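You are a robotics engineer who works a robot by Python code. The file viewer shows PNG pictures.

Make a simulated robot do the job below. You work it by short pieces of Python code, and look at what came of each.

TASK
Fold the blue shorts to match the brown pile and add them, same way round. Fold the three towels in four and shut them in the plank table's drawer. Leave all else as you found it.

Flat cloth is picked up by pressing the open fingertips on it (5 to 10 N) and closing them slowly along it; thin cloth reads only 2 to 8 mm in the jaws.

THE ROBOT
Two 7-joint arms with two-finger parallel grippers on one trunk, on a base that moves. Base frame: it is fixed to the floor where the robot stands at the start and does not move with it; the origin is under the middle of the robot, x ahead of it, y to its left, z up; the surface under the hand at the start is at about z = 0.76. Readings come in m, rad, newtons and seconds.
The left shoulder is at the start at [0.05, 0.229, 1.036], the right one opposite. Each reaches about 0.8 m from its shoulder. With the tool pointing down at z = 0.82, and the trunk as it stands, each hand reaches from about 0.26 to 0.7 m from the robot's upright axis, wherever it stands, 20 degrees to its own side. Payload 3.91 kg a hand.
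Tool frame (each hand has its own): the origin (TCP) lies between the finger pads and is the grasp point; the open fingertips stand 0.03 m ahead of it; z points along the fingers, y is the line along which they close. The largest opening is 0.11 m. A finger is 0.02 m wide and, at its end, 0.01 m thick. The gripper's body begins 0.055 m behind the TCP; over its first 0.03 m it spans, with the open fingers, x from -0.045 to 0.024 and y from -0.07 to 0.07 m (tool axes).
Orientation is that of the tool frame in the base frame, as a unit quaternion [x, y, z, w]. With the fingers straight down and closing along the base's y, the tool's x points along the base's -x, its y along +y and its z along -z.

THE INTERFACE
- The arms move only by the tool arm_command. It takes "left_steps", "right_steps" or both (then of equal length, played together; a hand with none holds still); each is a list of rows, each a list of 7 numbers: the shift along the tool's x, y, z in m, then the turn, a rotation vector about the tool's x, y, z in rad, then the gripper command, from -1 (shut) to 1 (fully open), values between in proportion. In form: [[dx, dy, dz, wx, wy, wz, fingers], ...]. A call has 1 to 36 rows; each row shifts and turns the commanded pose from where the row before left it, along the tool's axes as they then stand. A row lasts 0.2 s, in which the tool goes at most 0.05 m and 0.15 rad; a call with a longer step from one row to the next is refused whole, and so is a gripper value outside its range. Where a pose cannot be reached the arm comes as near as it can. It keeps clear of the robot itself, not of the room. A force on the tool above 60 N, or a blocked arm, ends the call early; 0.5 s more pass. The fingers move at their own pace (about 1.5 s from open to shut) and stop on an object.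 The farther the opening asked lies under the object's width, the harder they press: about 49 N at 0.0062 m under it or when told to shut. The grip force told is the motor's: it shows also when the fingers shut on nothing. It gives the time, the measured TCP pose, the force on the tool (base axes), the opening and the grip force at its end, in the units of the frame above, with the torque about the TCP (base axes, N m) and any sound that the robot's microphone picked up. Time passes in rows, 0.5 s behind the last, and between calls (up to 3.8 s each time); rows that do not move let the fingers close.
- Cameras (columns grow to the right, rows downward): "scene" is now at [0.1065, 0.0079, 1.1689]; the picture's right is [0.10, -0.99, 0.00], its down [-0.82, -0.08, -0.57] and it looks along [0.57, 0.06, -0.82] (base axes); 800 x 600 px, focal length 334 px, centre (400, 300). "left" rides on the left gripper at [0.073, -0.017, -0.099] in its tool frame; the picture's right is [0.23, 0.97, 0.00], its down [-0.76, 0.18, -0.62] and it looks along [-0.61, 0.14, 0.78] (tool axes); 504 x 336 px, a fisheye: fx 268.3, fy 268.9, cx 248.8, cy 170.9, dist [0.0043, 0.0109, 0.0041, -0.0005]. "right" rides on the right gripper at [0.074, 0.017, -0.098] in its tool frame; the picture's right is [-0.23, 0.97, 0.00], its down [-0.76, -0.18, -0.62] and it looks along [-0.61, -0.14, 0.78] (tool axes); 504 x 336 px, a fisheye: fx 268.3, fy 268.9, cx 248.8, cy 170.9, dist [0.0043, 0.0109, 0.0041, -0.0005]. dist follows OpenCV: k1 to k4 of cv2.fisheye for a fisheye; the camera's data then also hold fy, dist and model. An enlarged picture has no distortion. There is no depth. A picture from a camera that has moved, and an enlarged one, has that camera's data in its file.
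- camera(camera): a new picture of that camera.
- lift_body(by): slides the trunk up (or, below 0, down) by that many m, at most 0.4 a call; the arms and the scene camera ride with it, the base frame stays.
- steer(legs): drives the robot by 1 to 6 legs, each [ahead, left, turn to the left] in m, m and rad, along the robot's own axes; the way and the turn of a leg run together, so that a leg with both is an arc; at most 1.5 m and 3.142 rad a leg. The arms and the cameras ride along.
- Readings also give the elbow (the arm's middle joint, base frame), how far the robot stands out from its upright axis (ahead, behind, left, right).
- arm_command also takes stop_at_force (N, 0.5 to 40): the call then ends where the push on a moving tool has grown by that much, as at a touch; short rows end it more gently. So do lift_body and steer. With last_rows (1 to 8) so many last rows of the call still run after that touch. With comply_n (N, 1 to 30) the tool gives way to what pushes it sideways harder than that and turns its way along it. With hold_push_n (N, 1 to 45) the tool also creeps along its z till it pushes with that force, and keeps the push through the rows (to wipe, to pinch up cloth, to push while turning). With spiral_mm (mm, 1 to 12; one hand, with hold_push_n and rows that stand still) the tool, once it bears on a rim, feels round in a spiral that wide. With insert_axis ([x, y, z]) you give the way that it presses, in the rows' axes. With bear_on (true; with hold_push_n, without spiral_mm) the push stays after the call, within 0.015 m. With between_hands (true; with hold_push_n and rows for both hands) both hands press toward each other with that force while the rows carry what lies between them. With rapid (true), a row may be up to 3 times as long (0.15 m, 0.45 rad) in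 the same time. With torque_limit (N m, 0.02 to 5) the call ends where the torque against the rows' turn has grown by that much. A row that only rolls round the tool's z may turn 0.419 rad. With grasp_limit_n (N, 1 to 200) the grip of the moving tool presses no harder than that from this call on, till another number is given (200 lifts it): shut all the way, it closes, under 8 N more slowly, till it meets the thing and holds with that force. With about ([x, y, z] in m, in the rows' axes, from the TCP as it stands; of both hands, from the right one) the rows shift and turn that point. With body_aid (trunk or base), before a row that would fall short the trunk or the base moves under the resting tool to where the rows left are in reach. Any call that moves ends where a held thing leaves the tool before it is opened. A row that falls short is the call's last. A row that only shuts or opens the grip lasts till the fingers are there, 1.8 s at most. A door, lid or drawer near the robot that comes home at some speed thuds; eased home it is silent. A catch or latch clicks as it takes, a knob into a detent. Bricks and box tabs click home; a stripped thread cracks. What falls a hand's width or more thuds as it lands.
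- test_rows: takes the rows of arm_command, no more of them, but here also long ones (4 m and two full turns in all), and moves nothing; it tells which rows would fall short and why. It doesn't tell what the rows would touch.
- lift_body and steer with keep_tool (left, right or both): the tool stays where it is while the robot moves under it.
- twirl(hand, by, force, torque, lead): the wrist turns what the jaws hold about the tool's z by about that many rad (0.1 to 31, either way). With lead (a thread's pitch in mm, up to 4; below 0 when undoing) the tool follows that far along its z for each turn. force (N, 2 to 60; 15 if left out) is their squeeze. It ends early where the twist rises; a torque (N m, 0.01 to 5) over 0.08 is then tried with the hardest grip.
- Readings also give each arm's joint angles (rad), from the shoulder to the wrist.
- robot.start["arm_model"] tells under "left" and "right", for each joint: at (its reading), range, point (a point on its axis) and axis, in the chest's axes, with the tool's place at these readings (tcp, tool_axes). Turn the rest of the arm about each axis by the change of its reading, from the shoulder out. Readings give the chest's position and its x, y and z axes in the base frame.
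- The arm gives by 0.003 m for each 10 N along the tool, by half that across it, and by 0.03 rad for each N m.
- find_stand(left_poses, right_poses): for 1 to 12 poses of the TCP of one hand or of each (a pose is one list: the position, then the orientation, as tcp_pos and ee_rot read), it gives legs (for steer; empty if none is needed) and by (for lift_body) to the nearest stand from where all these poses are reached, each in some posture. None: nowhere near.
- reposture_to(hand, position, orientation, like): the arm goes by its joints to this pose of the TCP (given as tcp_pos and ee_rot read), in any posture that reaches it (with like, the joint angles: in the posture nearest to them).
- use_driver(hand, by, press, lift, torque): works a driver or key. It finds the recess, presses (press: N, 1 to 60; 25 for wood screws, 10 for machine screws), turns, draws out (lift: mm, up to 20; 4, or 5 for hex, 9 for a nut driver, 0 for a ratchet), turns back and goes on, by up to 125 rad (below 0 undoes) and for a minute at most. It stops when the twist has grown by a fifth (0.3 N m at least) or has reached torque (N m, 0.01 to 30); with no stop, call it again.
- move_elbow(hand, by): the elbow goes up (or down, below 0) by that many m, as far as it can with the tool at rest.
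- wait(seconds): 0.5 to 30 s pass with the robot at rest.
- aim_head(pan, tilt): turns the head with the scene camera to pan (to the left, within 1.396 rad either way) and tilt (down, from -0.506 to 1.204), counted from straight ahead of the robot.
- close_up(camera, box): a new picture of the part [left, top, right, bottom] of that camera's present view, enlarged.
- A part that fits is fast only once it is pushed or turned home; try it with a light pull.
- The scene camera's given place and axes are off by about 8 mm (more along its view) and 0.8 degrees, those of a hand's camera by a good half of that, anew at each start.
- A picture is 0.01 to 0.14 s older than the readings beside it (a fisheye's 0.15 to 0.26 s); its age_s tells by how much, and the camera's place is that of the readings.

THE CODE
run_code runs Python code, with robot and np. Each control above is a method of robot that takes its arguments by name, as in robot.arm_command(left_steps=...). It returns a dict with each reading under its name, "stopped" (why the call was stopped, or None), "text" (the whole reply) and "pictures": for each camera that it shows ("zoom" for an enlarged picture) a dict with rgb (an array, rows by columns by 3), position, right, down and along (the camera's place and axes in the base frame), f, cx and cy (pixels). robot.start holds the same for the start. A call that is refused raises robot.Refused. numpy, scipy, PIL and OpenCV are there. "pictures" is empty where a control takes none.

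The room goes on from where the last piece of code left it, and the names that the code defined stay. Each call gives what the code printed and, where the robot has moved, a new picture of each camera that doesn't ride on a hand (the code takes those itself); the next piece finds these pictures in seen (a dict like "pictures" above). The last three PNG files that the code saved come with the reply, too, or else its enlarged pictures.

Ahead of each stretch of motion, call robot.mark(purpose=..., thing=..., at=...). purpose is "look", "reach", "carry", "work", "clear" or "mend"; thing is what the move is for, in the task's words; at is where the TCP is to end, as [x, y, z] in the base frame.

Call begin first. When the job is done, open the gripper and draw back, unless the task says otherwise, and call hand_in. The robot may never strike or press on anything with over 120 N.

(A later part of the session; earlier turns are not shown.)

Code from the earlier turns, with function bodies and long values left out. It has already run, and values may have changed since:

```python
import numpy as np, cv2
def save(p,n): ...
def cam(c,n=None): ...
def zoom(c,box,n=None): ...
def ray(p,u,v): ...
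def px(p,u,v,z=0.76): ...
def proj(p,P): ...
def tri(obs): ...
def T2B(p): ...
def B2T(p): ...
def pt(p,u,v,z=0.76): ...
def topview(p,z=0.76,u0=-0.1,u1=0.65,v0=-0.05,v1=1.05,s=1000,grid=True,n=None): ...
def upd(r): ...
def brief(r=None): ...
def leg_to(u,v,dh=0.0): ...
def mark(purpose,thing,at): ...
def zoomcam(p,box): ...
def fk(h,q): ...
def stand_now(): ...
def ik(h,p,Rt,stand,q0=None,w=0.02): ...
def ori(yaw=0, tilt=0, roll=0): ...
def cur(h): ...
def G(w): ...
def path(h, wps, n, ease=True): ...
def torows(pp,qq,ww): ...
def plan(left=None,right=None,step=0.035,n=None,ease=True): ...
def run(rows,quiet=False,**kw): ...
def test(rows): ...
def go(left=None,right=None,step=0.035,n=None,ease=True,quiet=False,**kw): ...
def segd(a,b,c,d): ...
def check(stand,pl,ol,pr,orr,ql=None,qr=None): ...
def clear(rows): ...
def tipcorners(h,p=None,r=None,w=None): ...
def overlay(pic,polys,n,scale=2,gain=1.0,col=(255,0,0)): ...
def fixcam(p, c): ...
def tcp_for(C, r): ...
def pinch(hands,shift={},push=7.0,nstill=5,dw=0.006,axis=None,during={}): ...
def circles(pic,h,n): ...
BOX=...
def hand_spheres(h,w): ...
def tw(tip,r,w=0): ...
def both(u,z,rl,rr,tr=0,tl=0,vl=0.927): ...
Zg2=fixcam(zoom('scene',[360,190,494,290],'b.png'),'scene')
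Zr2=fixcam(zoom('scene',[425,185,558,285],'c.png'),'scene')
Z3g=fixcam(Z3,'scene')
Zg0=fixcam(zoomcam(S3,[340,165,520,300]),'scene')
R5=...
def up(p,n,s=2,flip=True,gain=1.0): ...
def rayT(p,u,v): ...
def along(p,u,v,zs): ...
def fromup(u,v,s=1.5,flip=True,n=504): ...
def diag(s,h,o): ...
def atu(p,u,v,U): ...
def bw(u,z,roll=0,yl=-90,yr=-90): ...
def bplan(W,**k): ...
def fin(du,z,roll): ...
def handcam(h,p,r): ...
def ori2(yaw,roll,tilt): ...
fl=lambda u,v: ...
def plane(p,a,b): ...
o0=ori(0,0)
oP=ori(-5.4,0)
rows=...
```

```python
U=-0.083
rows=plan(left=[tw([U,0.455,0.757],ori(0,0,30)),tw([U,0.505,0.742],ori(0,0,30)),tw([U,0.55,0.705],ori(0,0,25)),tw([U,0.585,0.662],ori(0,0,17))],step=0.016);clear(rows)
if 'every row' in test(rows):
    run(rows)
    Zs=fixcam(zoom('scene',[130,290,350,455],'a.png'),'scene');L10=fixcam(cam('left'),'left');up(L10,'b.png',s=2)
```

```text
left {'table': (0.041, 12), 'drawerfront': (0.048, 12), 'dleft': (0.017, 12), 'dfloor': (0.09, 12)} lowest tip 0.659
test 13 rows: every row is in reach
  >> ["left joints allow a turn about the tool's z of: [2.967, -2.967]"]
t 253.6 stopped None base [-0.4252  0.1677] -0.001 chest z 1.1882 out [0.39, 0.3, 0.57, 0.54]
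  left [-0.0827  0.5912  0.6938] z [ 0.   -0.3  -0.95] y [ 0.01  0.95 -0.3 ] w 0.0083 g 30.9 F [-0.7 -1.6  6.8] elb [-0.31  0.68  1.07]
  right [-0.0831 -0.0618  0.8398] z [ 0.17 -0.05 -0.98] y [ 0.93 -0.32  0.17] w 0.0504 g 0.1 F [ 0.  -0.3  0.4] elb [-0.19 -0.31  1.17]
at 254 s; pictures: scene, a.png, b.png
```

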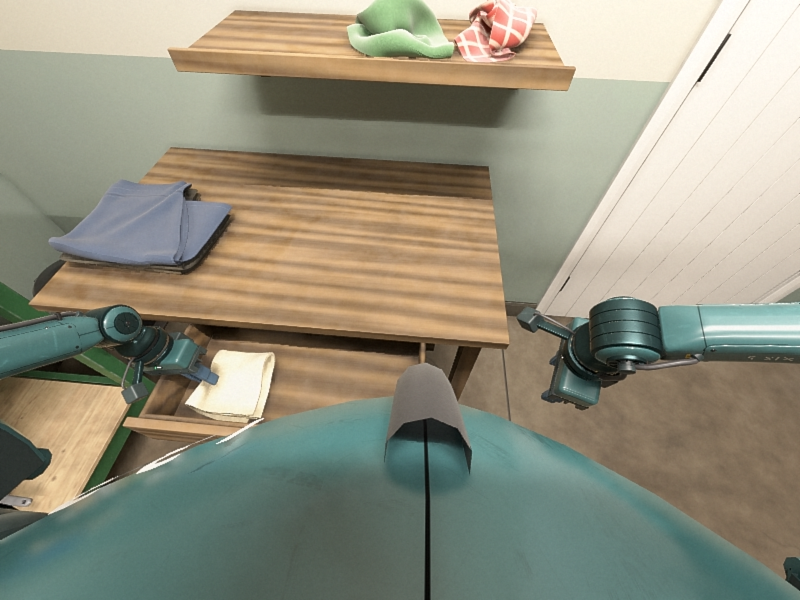

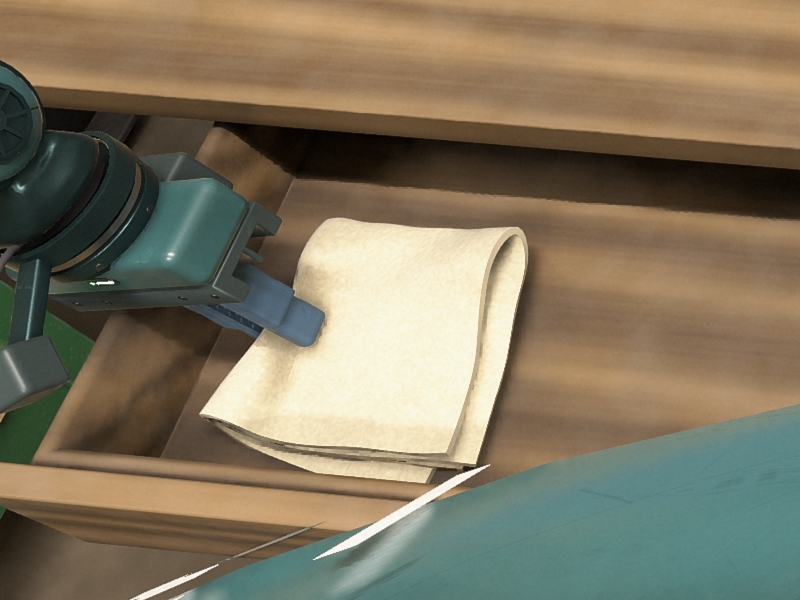

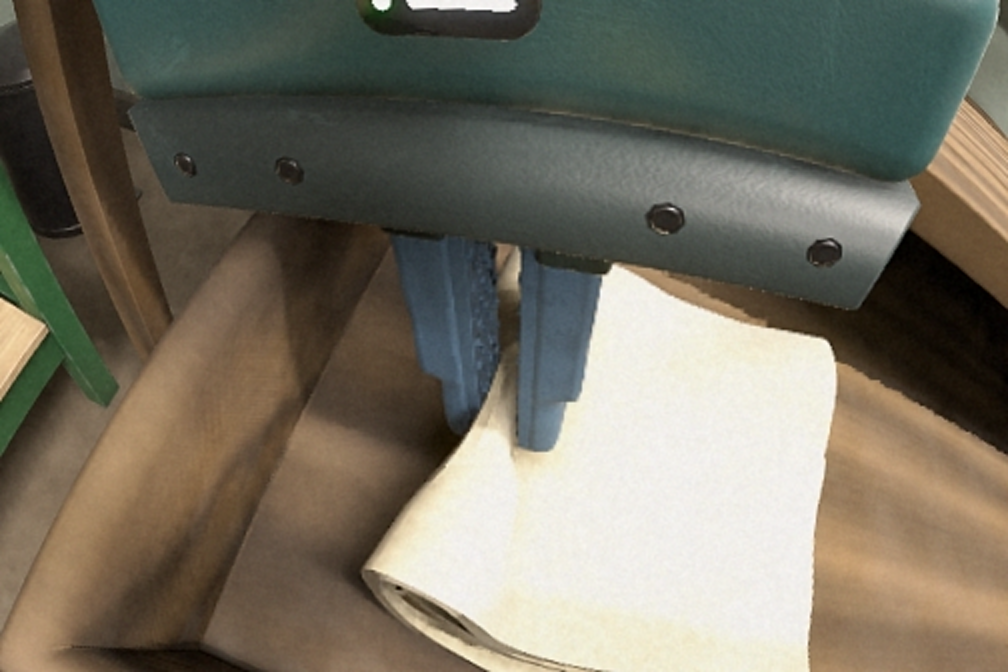

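```python
mark('clear','cream towel in the drawer',[-0.03,0.55,0.88])
p,r=cur('left')
rows=plan(left=[(p+[0,0.004,0.008],r,0.028),(p+[0,0.012,0.03],r,0.036),(p+[0.0,0.01,0.075],ori(0,0,12),0.04),([-0.06,0.56,0.86],ori(0,0,0),0.05)],step=0.018);clear(rows)
if 'every row' in test(rows):
    run(rows)
    Zs=fixcam(zoom('scene',[130,290,350,455],'a.png'),'scene');L10=fixcam(cam('left'),'left');up(L10,'b.png',s=2)
    topview(Zs,z=0.66,u0=-0.2,u1=0.05,v0=0.38,v1=0.68,s=2200,n='c.png')
```

```text
left {'table': (0.041, 0), 'drawerfront': (0.061, 0), 'dleft': (0.03, 0), 'dfloor': (0.103, 0)} lowest tip 0.669
test 10 rows: every row is in reach
  >> ["left joints allow a turn about the tool's z of: [3.491, -2.443]"]
t 256.3 stopped None base [-0.4252  0.1677] -0.001 chest z 1.188 out [0.41, 0.3, 0.59, 0.54]
  left [-0.0598  0.5605  0.8567] z [-0.    0.01 -1.  ] y [-0.01  1.    0.01] w 0.0505 g 0.0 F [ 0.6  0.1 -0.2] elb [-0.31  0.7   1.13]
  right [-0.0828 -0.0612  0.8397] z [ 0.16 -0.05 -0.98] y [ 0.93 -0.31  0.17] w 0.0504 g 0.0 F [ 0.3 -0.2  0.2] elb [-0.19 -0.31  1.17]
at 256 s; pictures: scene, a.png, b.png, c.png
```

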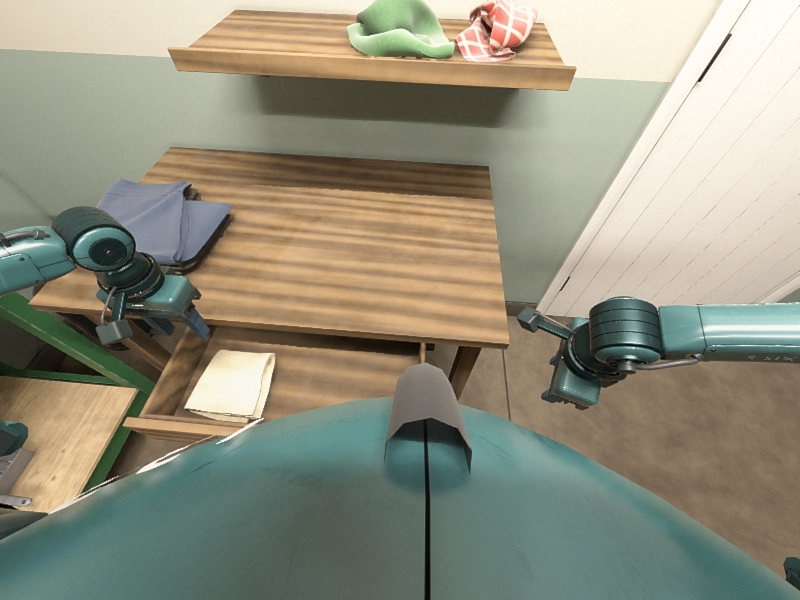

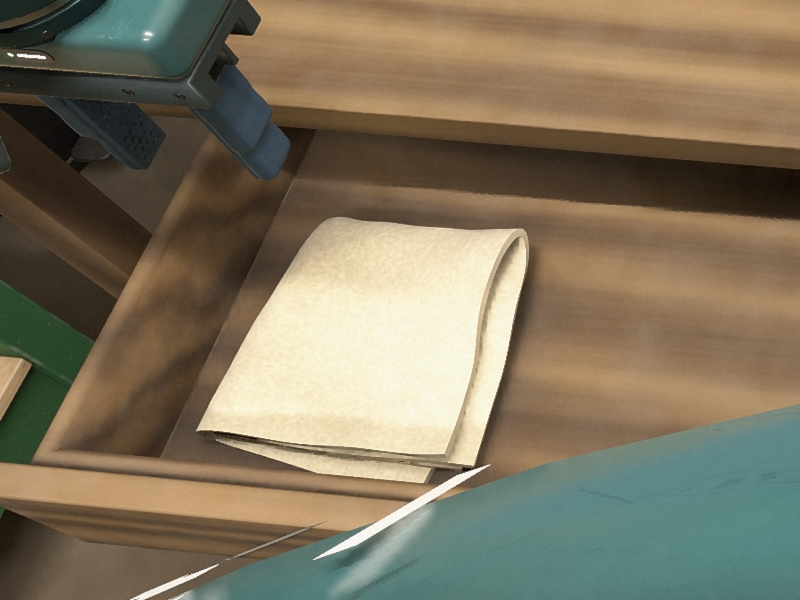

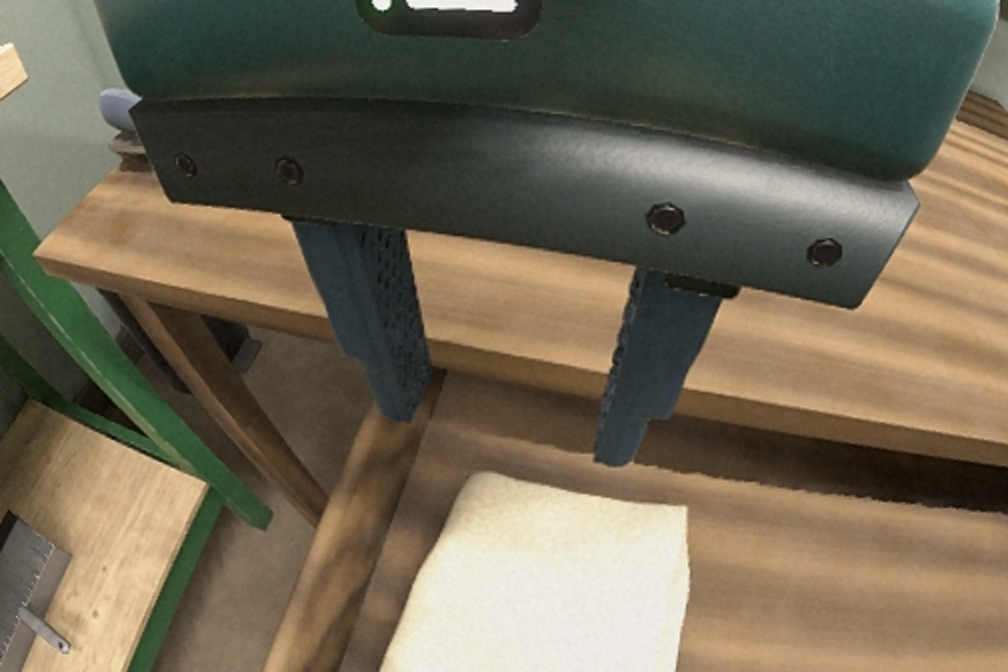

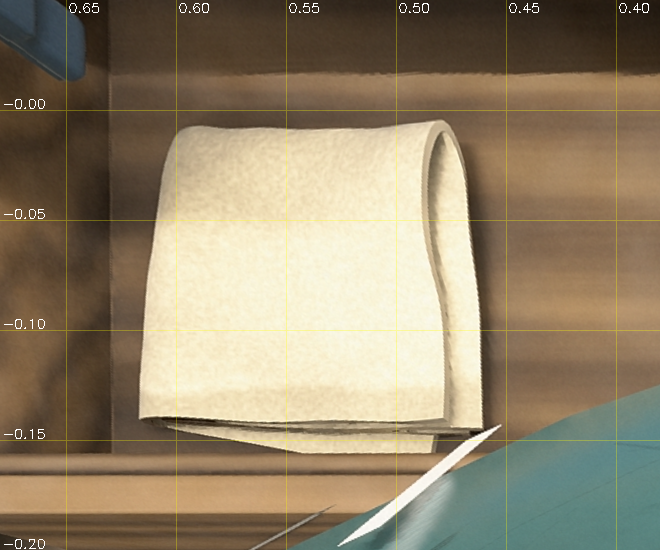

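```python
mark('reach','green towel',[0.36,0.29,1.14])
brief(robot.lift_body(by=0.085))
brief(robot.aim_head(pan=0.05,tilt=0.7))
S18=fixcam(cam('scene'),'scene')
q=proj(S18,T2B([0.42,0.24,1.12]))[0];print(q)
Zg3=fixcam(zoom('scene',[int(q[0])-67,int(q[1])-55,int(q[0])+67,int(q[1])+45],'a.png'),'scene')
q=proj(S18,T2B([0.43,0.06,1.12]))[0]
Zr3=fixcam(zoom('scene',[int(q[0])-67,int(q[1])-55,int(q[0])+67,int(q[1])+45],'b.png'),'scene')
```

```text
t 257.9 stopped None base [-0.4252  0.1678] -0.001 chest z 1.2725 out [0.41, 0.3, 0.59, 0.54]
  left [-0.0595  0.5607  0.9407] z [-0.    0.01 -1.  ] y [-0.01  1.    0.01] w 0.0505 g 0.1 F [ 0.5 -0.  -0.1] elb [-0.31  0.7   1.22]
  right [-0.0827 -0.0613  0.9241] z [ 0.16 -0.05 -0.98] y [ 0.93 -0.31  0.17] w 0.0504 g 0.0 F [ 0.3 -0.2  0.1] elb [-0.19 -0.31  1.25]
t 259.1 stopped None base [-0.4252  0.1678] -0.001 chest z 1.2724 out [0.41, 0.3, 0.59, 0.54]
  left [-0.0595  0.5607  0.9416] z [-0.    0.01 -1.  ] y [-0.01  1.    0.01] w 0.0505 g 0.0 F [0.5 0.2 0. ] elb [-0.31  0.7   1.22]
  right [-0.083  -0.0614  0.9248] z [ 0.17 -0.05 -0.98] y [ 0.93 -0.32  0.17] w 0.0504 g 0.2 F [ 0.1 -0.4 -0.3] elb [-0.19 -0.31  1.25]
[383.076  200.6651]
at 259 s; pictures: scene, a.png, b.png
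```

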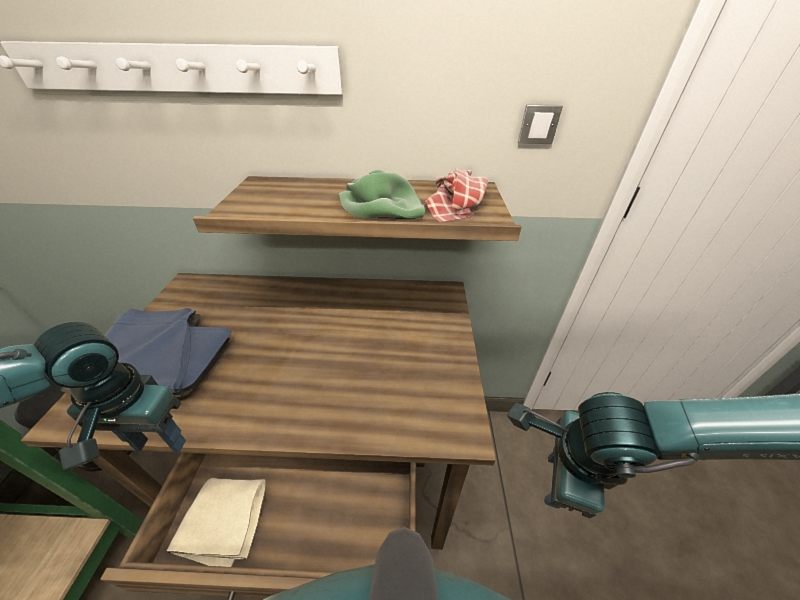

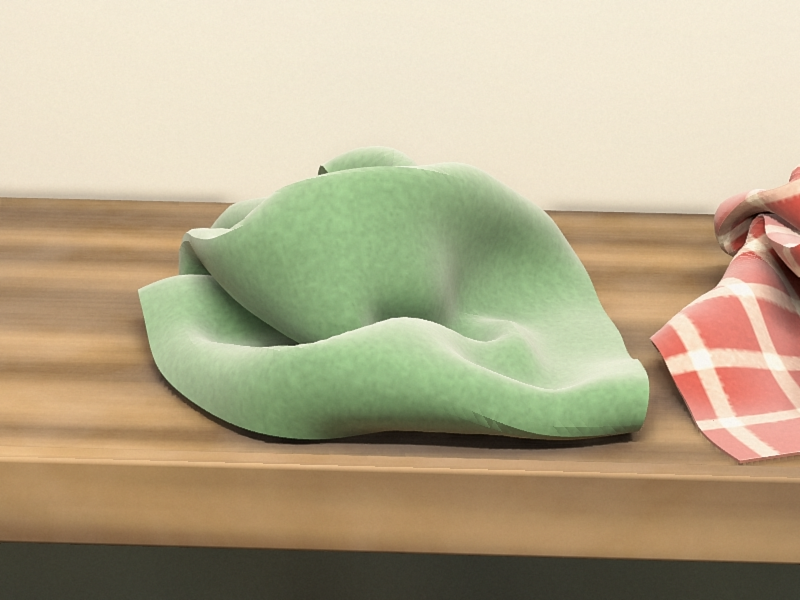

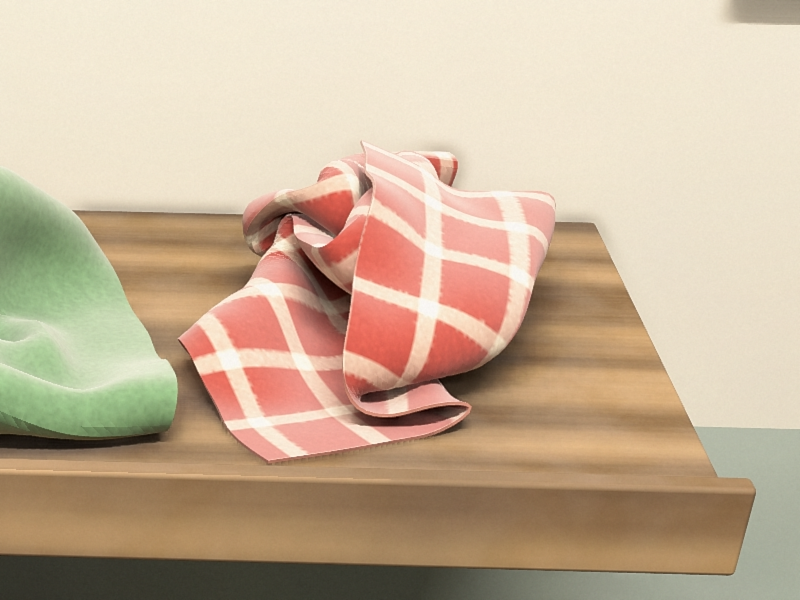

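```python
for n,o in dict(rollL=[(Zg3,139,291),(Zg2,85,352),(Z3g,94,273),(Zg0,54,297)],hump=[(Zg3,405,318),(Zg2,447,332),(Z3g,390,312),(Zg0,260,283)],rollR=[(Zg3,640,362),(Zg2,712,345),(Zg0,461,320)],top=[(Zg3,440,164),(Zg2,410,164),(Z3g,430,162)],
   redC=[(Zr3,268,463),(Zr2,440,446)],redTop=[(Zr3,362,141),(Zr2,316,117),(Zg0,591,204)],redR=[(Zr3,471,408),(Zr2,563,356),(Zg0,699,347)],redL=[(Zr3,179,340),(Zr2,246,340)]).items():
    X,e=tri(o);print(n,B2T(X),e)
for q in((300,440),(400,432),(520,440),(630,434),(200,405)): print(q,pt(Zg3,*q,1.108))
topview(R5,z=1.125,u0=0.28,u1=0.6,v0=0.1,v1=0.42,s=2000,n='a.png');
```

```text
rollL [0.4635 0.3481 1.117 ] [0.0003, 0.0013, 0.0018, 0.0008]
hump [0.4065 0.2385 1.1319] [0.0016, 0.0011, 0.0026, 0.002]
rollR [0.387  0.1481 1.1227] [0.0031, 0.001, 0.0023]
top [0.4655 0.2266 1.1677] [0.0009, 0.0019, 0.0027]
redC [0.3636 0.1127 1.0992] [0.001, 0.001]
redTop [0.5251 0.0716 1.161 ] [0.0004, 0.0004, 0.0001]
redR [0.3976 0.0369 1.1071] [0.0015, 0.0007, 0.0009]
redL [0.4433 0.1442 1.1106] [0.0007, 0.0007]
(300, 440) [0.3532 0.271  1.108 ]
(400, 432) [0.3615 0.2358 1.108 ]
(520, 440) [0.3574 0.1924 1.108 ]
(630, 434) [0.3644 0.153  1.108 ]
(200, 405) [0.3798 0.3111 1.108 ]
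at 259 s; pictures: a.png
```

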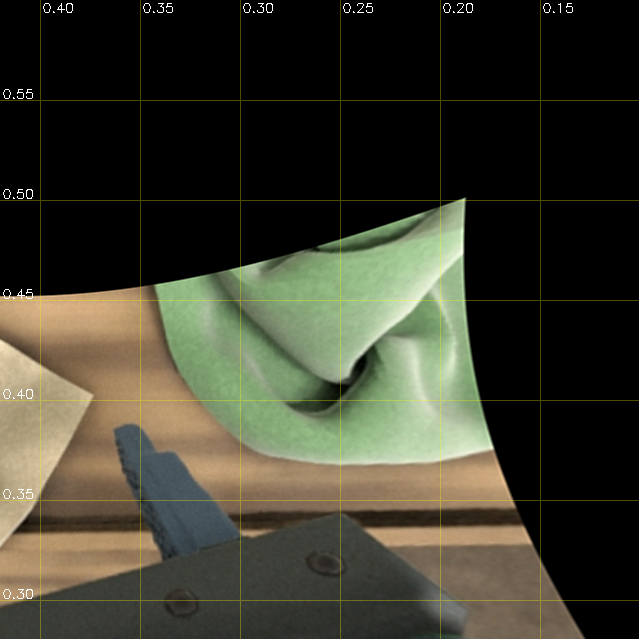

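```python
oG=ori(-9,55)
rows=plan(left=[([0.08,0.47,1.08],ori(-5,25),0.06),([0.27,0.31,1.185],ori(-9,50),0.06),(tcp_for([0.383,0.272,1.138],oG),oG,0.06)],
          right=[([0.05,-0.02,0.98],ori(-115,-35),0.05),([0.08,0.02,1.0],ori(-118,-62),0.045)],step=0.042);clear(rows)
r2=plan(left=[([0.08,0.47,1.08],ori(-5,25),0.06),([0.27,0.31,1.185],ori(-9,50),0.06),(tcp_for([0.383,0.272,1.138],oG),oG,0.06),(tcp_for([0.383,0.272,1.10],oG),oG,0.06)],step=0.042);clear(r2);t2=test(r2)
if 'every row' in test(rows) and 'every row' in t2:
    run(rows)
    L11=fixcam(cam('left'),'left');up(L11,'b.png',s=2);zoom('scene',[300,145,440,250],'a.png')
```

```text
left {'shelf': (0.073, 15), 'lip': (0.056, 15)} lowest tip 0.928
right {} lowest tip 0.894
left {'shelf': (0.035, 16), 'lip': (0.018, 16)} lowest tip 0.928
test 17 rows: every row is in reach
test 16 rows: every row is in reach
  >> ["left joints allow a turn about the tool's z of: [3.491, -2.967]", "right joints allow a turn about the tool's z of: [5.76, -2.094]"]
t 263.5 stopped None base [-0.4252  0.1678] -0.001 chest z 1.2725 out [0.82, 0.3, 0.31, 0.54]
  left [0.364  0.2739 1.1619] z [ 0.81 -0.13 -0.58] y [ 0.16  0.99 -0.  ] w 0.0604 g 0.0 F [ 0.4  0.1 -0.4] elb [-0.07  0.41  1.24]
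  right [0.0801 0.0199 0.9999] z [ 0.41  0.78 -0.47] y [ 0.88 -0.47  0.  ] w 0.0444 g 0.0 F [-0.2 -0.6 -1.6] elb [-0.22 -0.31  1.19]
at 263 s; pictures: scene, b.png, a.png
```

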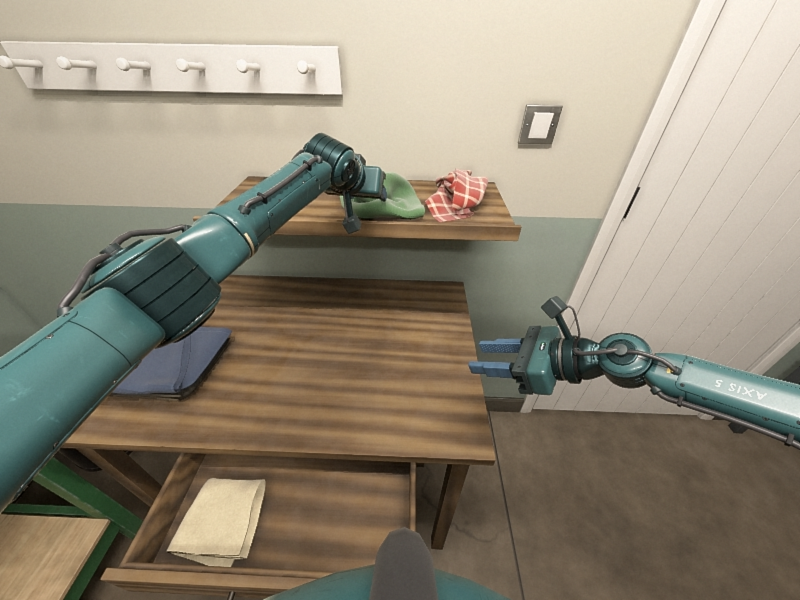

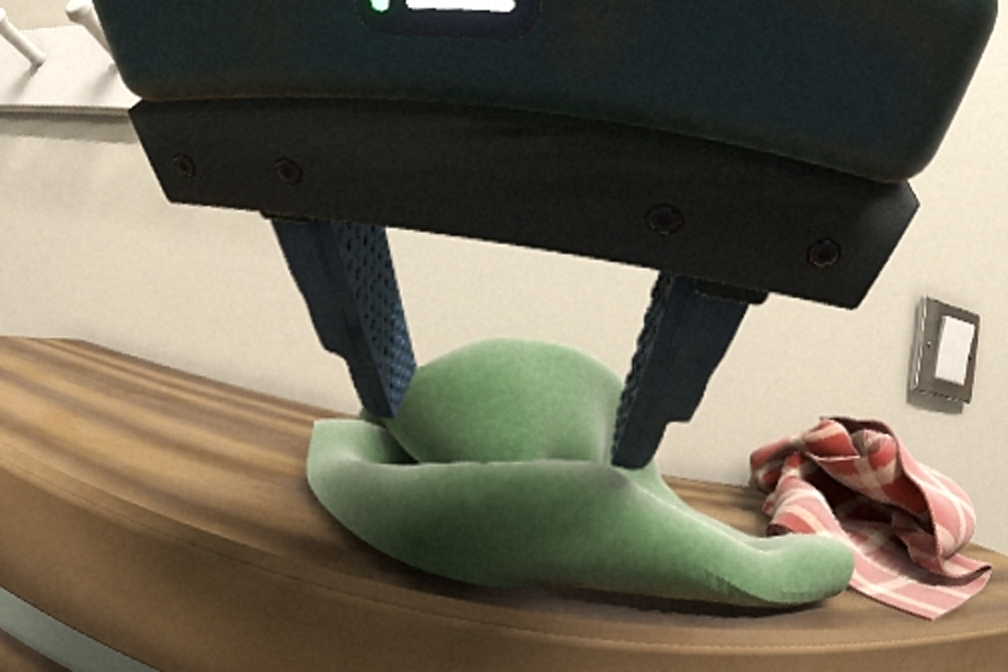

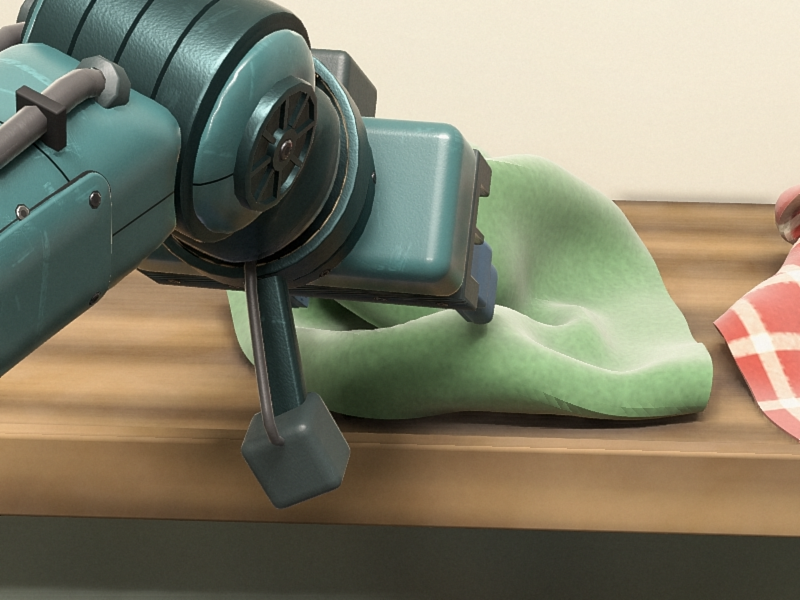

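```python
brief()
rows=plan(left=[(tcp_for([0.389,0.269,1.118],oG),oG,0.06)],n=3)
if 'every row' in test(rows):
    run(rows)
    pinch(['left'],push=7,nstill=4,dw=0.007)
    L11=fixcam(cam('left'),'left');up(L11,'b.png',s=2);zoom('scene',[300,145,440,250],'a.png')
```

```text
t 263.5 stopped None base [-0.4252  0.1678] -0.001 chest z 1.2725 out [0.82, 0.3, 0.31, 0.54]
  left [0.364  0.2739 1.1619] z [ 0.81 -0.13 -0.58] y [ 0.16  0.99 -0.  ] w 0.0604 g 0.0 F [ 0.4  0.1 -0.4] elb [-0.07  0.41  1.24]
  right [0.0801 0.0199 0.9999] z [ 0.41  0.78 -0.47] y [ 0.88 -0.47  0.  ] w 0.0444 g 0.0 F [-0.2 -0.6 -1.6] elb [-0.22 -0.31  1.19]
test 3 rows: every row is in reach
  >> ["left joints allow a turn about the tool's z of: [3.491, -2.793]"]
t 265.5 stopped None base [-0.4252  0.1677] -0.001 chest z 1.2725 out [0.83, 0.3, 0.3, 0.54]
  left [0.3705 0.2726 1.1443] z [ 0.81 -0.13 -0.57] y [0.15 0.99 0.  ] w 0.0574 g 0.1 F [0.5 0.2 0. ] elb [-0.07  0.4   1.23]
  right [0.0801 0.02   1.    ] z [ 0.41  0.78 -0.48] y [ 0.88 -0.47  0.  ] w 0.0444 g 0.0 F [-0.1 -0.7 -1.4] elb [-0.22 -0.31  1.19]
  >> ["left joints allow a turn about the tool's z of: [3.491, -2.793]"]
t 270.7 stopped None base [-0.4252  0.1677] -0.001 chest z 1.2725 out [0.83, 0.3, 0.3, 0.54]
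  left [0.3702 0.2701 1.1284] z [ 0.82 -0.13 -0.56] y [ 0.16  0.99 -0.  ] w 0.0066 g 38.3 F [ 0.8 -1.   6.8] elb [-0.07  0.39  1.22]
  right [0.0792 0.0199 1.0005] z [ 0.41  0.78 -0.47] y [ 0.88 -0.47  0.  ] w 0.0444 g 0.1 F [-0.2 -0.7 -1.3] elb [-0.22 -0.31  1.19]
at 271 s; pictures: scene, b.png, a.png
```

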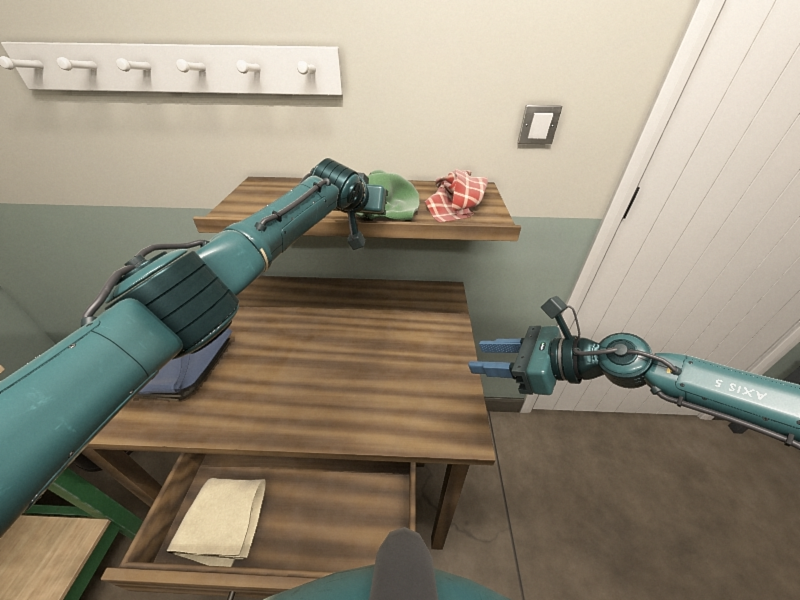

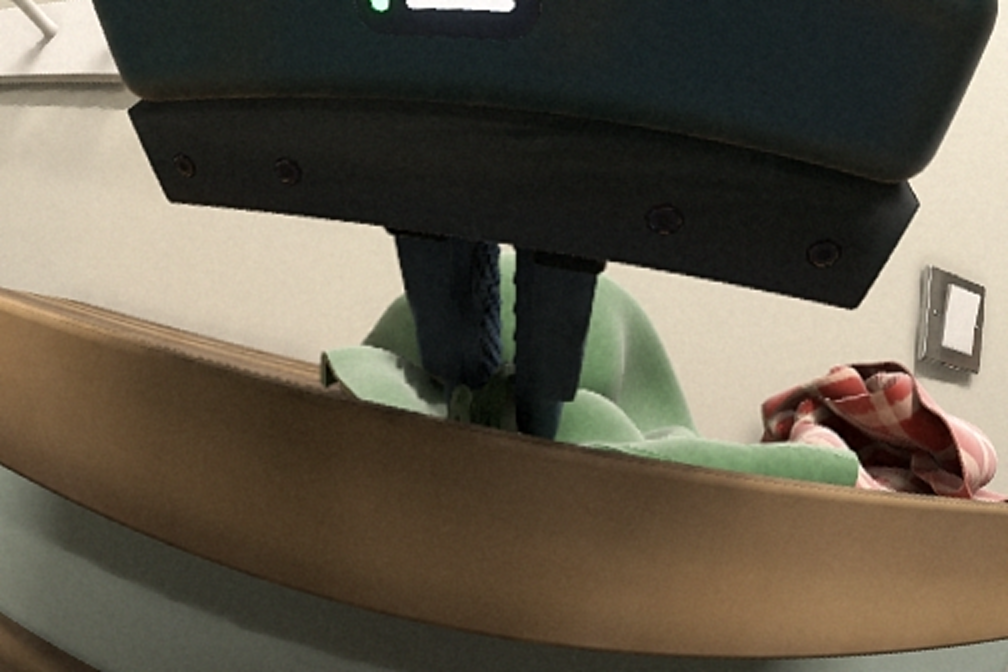

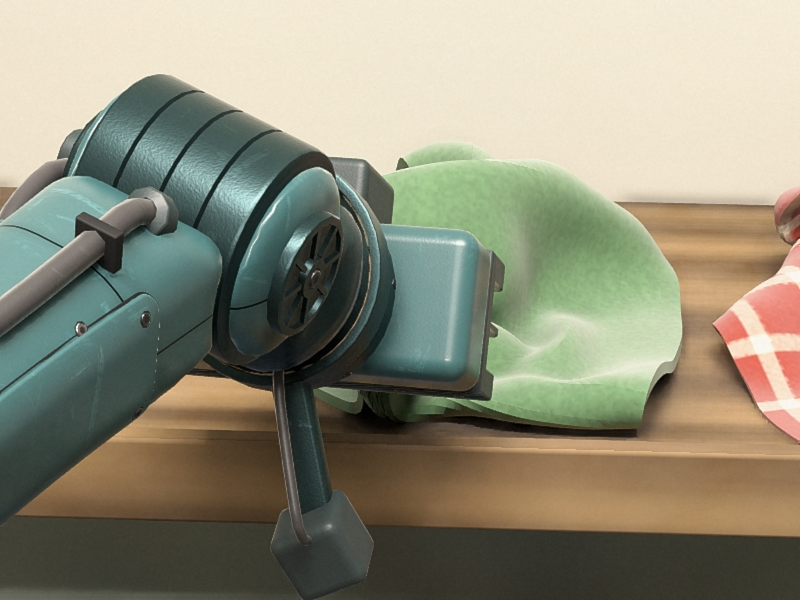

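```python
mark('carry','green towel to the table',[0.12,0.28,1.24])
rows=plan(left=[([0.365,0.272,1.20],oG,0),([0.32,0.28,1.31],ori(-9,55),0),([0.20,0.29,1.32],ori(-9,45),0),([0.12,0.29,1.23],ori(-9,22),0)],step=0.026);clear(rows)
if 'every row' in test(rows):
    run(rows)
    brief(robot.wait(seconds=1.0))
    Zh=fixcam(zoom('scene',[220,200,520,425],'a.png'),'scene');L11=fixcam(cam('left'),'left');up(L11,'b.png',s=1.5);R11=fixcam(cam('right'),'right');up(R11,'c.png',s=1.5,flip=False)
```

```text
left {'shelf': (0.053, 0), 'lip': (0.036, 0)} lowest tip 1.119
test 18 rows: every row is in reach
  >> ["left joints allow a turn about the tool's z of: [3.84, -2.269]"]
t 274.8 stopped None base [-0.4252  0.1678] -0.001 chest z 1.2726 out [0.57, 0.3, 0.43, 0.54]
  left [0.1215 0.291  1.2273] z [ 0.36 -0.05 -0.93] y [0.15 0.99 0.  ] w 0.0065 g 37.2 F [ 0.6  0.2 -0.3] elb [-0.09  0.53  1.27]
  right [0.0801 0.02   1.    ] z [ 0.42  0.78 -0.47] y [ 0.88 -0.47  0.  ] w 0.0444 g 0.1 F [ 0.1 -0.3 -1.8] elb [-0.22 -0.31  1.19]
t 276.1 stopped None base [-0.4252  0.1677] -0.001 chest z 1.2725 out [0.57, 0.3, 0.43, 0.54]
  left [0.1216 0.2909 1.2274] z [ 0.36 -0.05 -0.93] y [0.15 0.99 0.  ] w 0.0065 g 38.2 F [ 0.7  0.3 -0.1] elb [-0.09  0.53  1.27]
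  right [0.08   0.0201 0.9999] z [ 0.42  0.78 -0.47] y [ 0.88 -0.47  0.  ] w 0.0444 g 0.0 F [-0.1 -0.6 -1.6] elb [-0.22 -0.31  1.19]
at 277 s; pictures: scene, a.png, b.png, c.png
```

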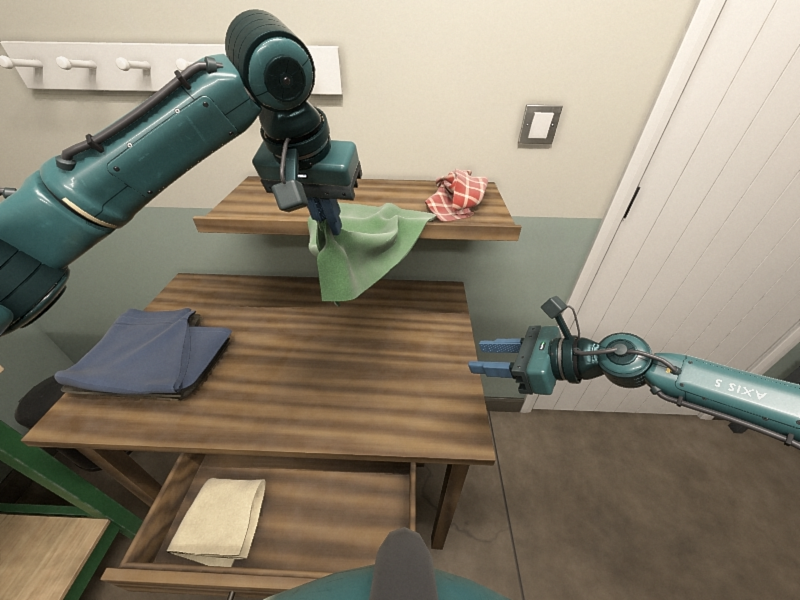

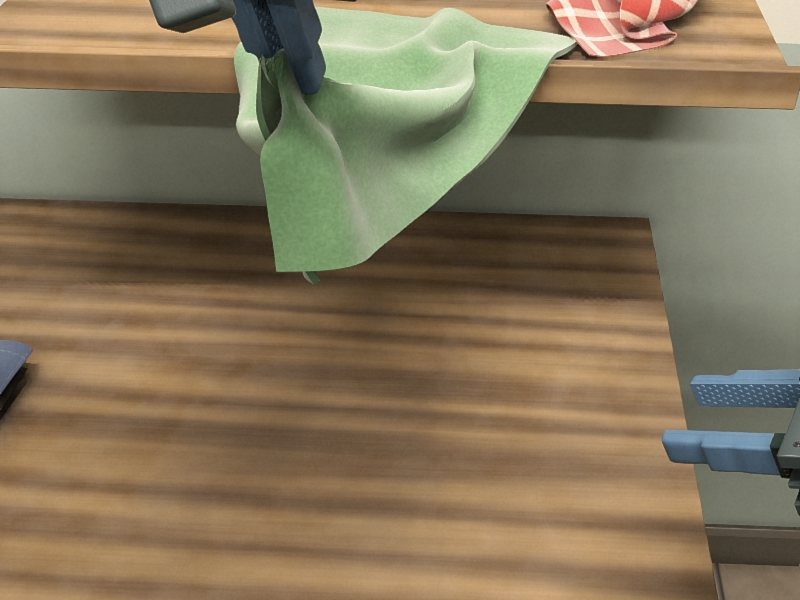

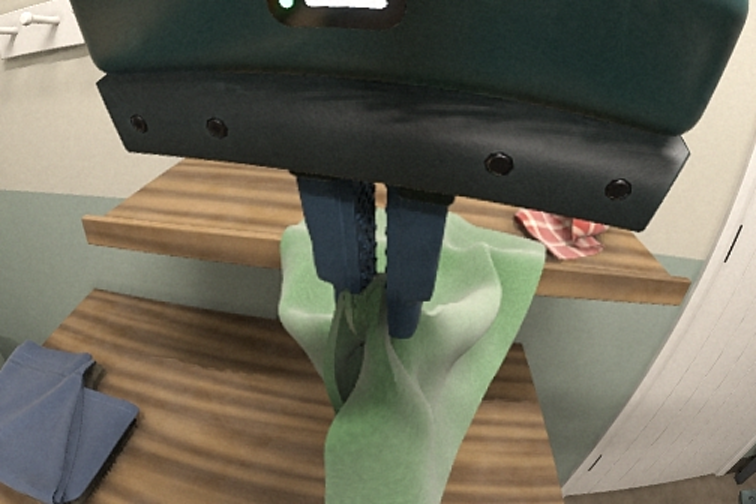

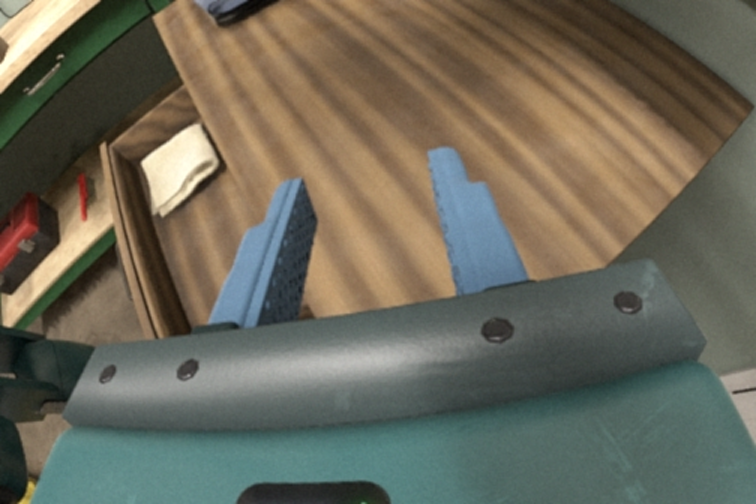

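```python
print(along(Zh,277,271,[1.1,1.07,1.04]))
mark('work','green towel, present a corner',[0.08,0.30,1.20])
rows=plan(left=[tw([0.05,0.30,1.25],ori(10,10)),tw([0.06,0.31,1.21],ori(55,0)),tw([0.09,0.31,1.17],ori(100,0))],step=0.03);clear(rows)
if 'every row' in test(rows):
    run(rows)
    brief(robot.wait(seconds=1.5))
    Zh=fixcam(zoom('scene',[200,220,480,430],'a.png'),'scene');L11=fixcam(cam('left'),'left');up(L11,'b.png',s=1.5,flip=False);R11=fixcam(cam('right'),'right');up(R11,'c.png',s=1.5,flip=False)
```

```text
[[0.0837 0.3044 1.1   ]
 [0.1191 0.3163 1.07  ]
 [0.1545 0.3282 1.04  ]]
left {} lowest tip 1.170
test 22 rows: every row is in reach
  >> ["left joints allow a turn about the tool's z of: [5.585, -0.349]"]
t 281.4 stopped None base [-0.4252  0.1677] -0.001 chest z 1.2731 out [0.57, 0.3, 0.43, 0.54]
  left [0.0899 0.3102 1.1996] z [-0.  0. -1.] y [-0.99 -0.17  0.  ] w 0.0067 g 38.6 F [ 0.8  0.1 -0.8] elb [-0.11  0.53  1.36]
  right [0.0801 0.02   0.9999] z [ 0.41  0.78 -0.48] y [ 0.88 -0.47  0.  ] w 0.0444 g 0.1 F [-0.1 -0.5 -1.4] elb [-0.22 -0.31  1.19]
t 283.3 stopped None base [-0.4252  0.1677] -0.001 chest z 1.2731 out [0.57, 0.3, 0.43, 0.54]
  left [0.0895 0.3102 1.1995] z [-0.  0. -1.] y [-0.99 -0.17  0.  ] w 0.0067 g 38.9 F [ 0.4  0.1 -0.4] elb [-0.11  0.53  1.36]
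  right [0.08   0.0201 0.9999] z [ 0.41  0.78 -0.48] y [ 0.88 -0.47  0.  ] w 0.0444 g 0.0 F [-0.1 -0.4 -1.5] elb [-0.22 -0.31  1.19]
at 286 s; pictures: scene, a.png, b.png, c.png
```

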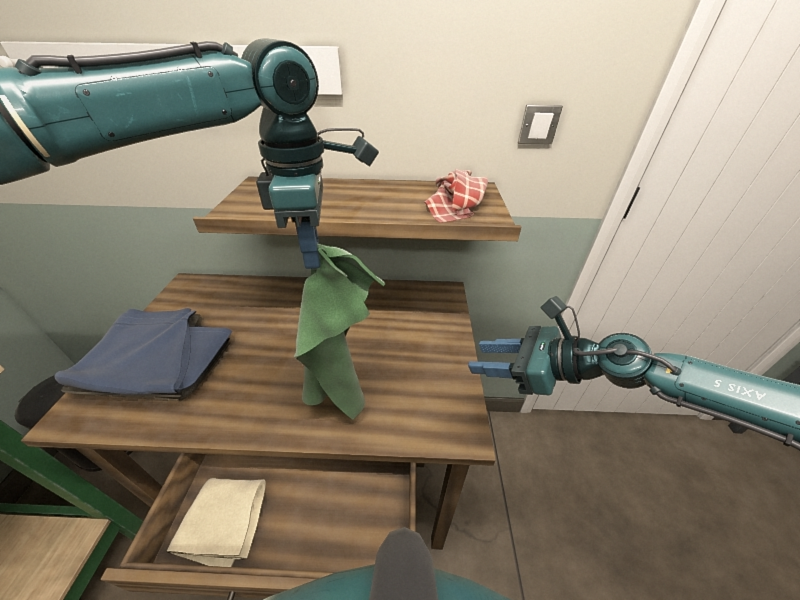

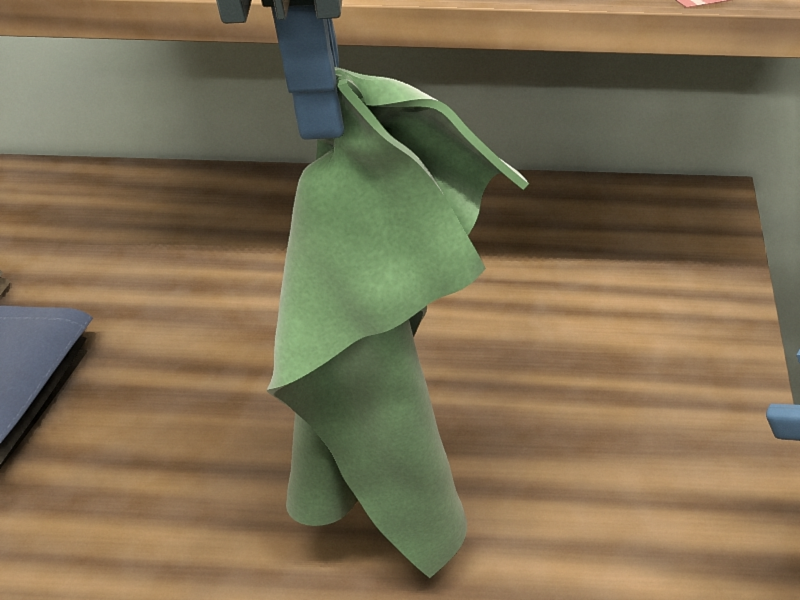

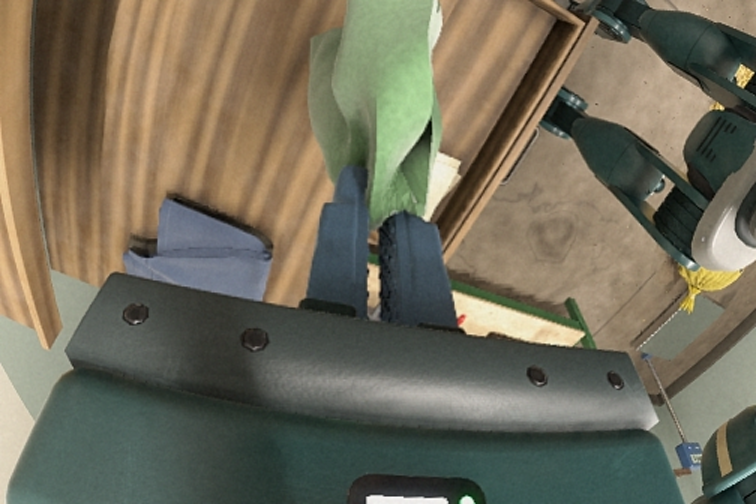

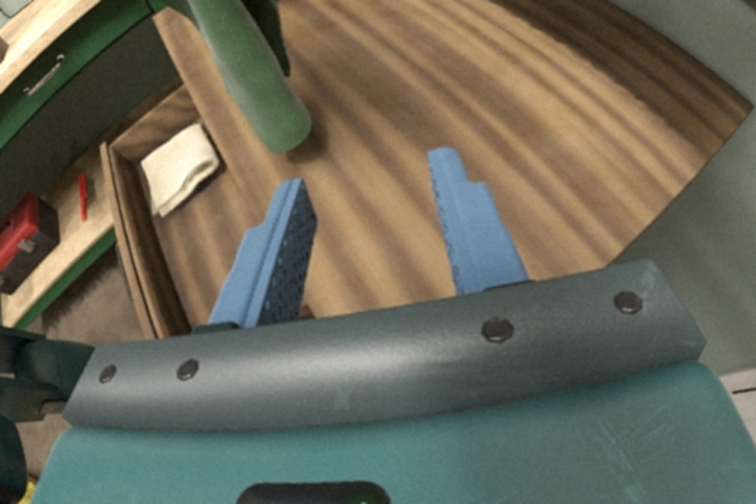

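```python
for U_ in(0.05,0.08,0.11,0.14): print(atu(Zh,484,268,U_),atu(Zh,526,185,U_))
mark('reach','green towel, corner',[0.10,0.20,1.11])
rows=plan(right=[tw([0.09,0.125,1.125],ori(258,-72),0.04)],step=0.035);clear(rows)
if 'every row' in test(rows):
    run(rows)
    Zh=fixcam(zoom('scene',[280,220,440,340],'a.png'),'scene');zr=fixcam(zoom('right',[150,0,370,200]),'right');up(zr,'c.png',s=1.5,flip=False)
```

```text
[0.05   0.2303 1.1091] [0.05   0.208  1.1619]
[0.08   0.2351 1.082 ] [0.08   0.2108 1.1392]
[0.11   0.2398 1.0548] [0.11   0.2137 1.1166]
[0.14   0.2446 1.0277] [0.14   0.2166 1.0939]
right {} lowest tip 0.998
test 5 rows: every row is in reach
  >> ["right joints allow a turn about the tool's z of: [5.236, -2.094]"]
t 288.1 stopped None base [-0.4252  0.1677] -0.001 chest z 1.2731 out [0.57, 0.3, 0.43, 0.52]
  left [0.0895 0.31   1.1996] z [-0.    0.01 -1.  ] y [-0.99 -0.17  0.  ] w 0.0067 g 39.0 F [ 0.5 -0.  -0.3] elb [-0.11  0.53  1.36]
  right [0.0839 0.0965 1.1349] z [ 0.2   0.93 -0.3 ] y [ 0.98 -0.21 -0.  ] w 0.0414 g 0.0 F [-0.4 -0.5 -1.8] elb [-0.18 -0.28  1.2 ]
at 288 s; pictures: scene, a.png, c.png
```

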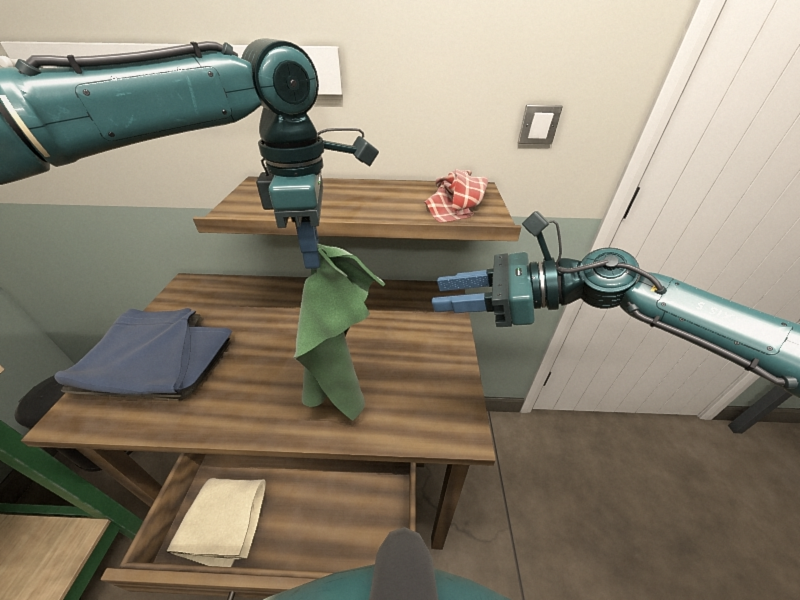

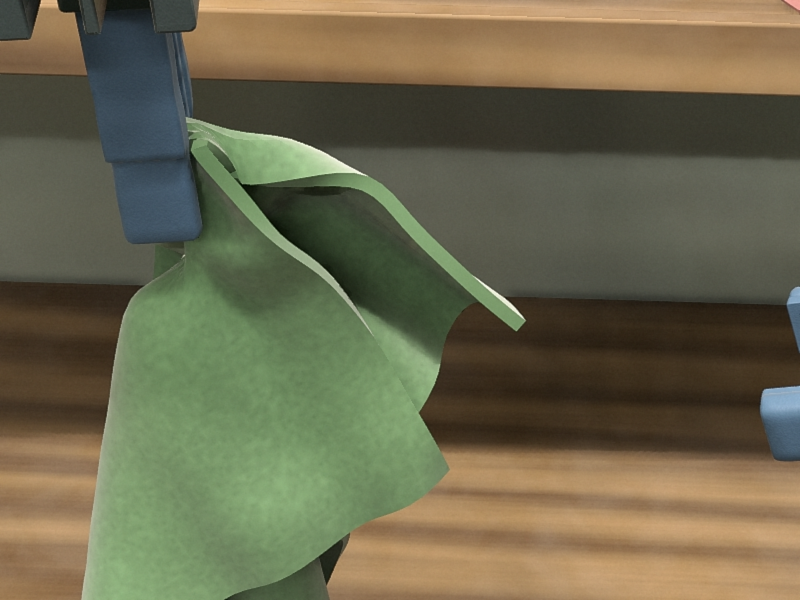

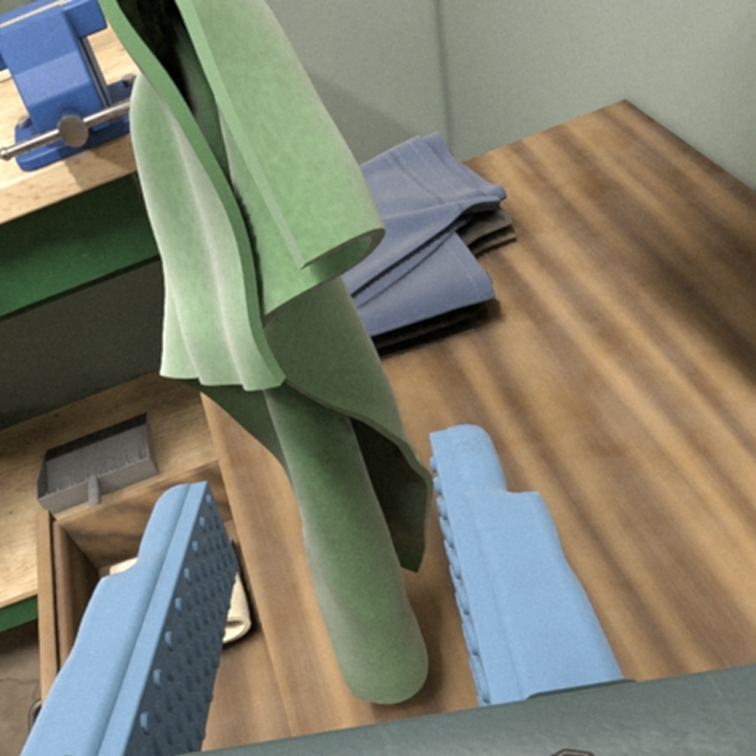

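```python
for n,o in dict(NL=[(Zh,449,468),(zr,284/1.5,381/1.5)],NR=[(Zh,521,325),(zr,304/1.5,266/1.5)],bot=[(Zh,348,535),(zr,240/1.5,387/1.5)]).items():
    X,e=tri(o);print(n,B2T(X),e)
def cross2(p1,uv,p2,poly):
    # point of a curve seen at uv in p1, curve given as polyline in p2
    best=None
    for a,b in zip(poly[:-1],poly[1:]):
        for t in np.linspace(0,1,30):
            q=np.array(a)*(1-t)+np.array(b)*t; X,e=tri([(p1,*uv),(p2,*q)])
            if best is None or e[0]<best[1]: best=(B2T(X),e[0])
    return best
edge=[(x/1.5,y/1.5) for x,y in((284,381),(262,330),(250,260),(228,185),(180,100),(130,20))]
for uv in((420,412),(370,330),(300,250)): print('edge',cross2(Zh,uv,zr,edge))
bot=[(x/1.5,y/1.5) for x,y in((284,381),(250,389),(200,383),(162,376))]
for uv in((400,503),(350,533)): print('bot',cross2(Zh,uv,zr,bot))
```

```text
NL [0.0915 0.2362 1.0718] [0.0001, 0.0001]
NR [0.1055 0.2134 1.1204] [0.0008, 0.0008]
bot [0.0762 0.2672 1.054 ] [0.0014, 0.0014]
edge (array([0.0914, 0.2441, 1.0951]), 0.0)
edge (array([0.0951, 0.2579, 1.1237]), 0.0)
edge (array([0.087 , 0.274 , 1.1579]), 0.0001)
bot (array([0.087 , 0.2522, 1.0601]), 0.0)
bot (array([0.0856, 0.2693, 1.0472]), 0.0)
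at 288 s; pictures: none, as the robot has not moved
```

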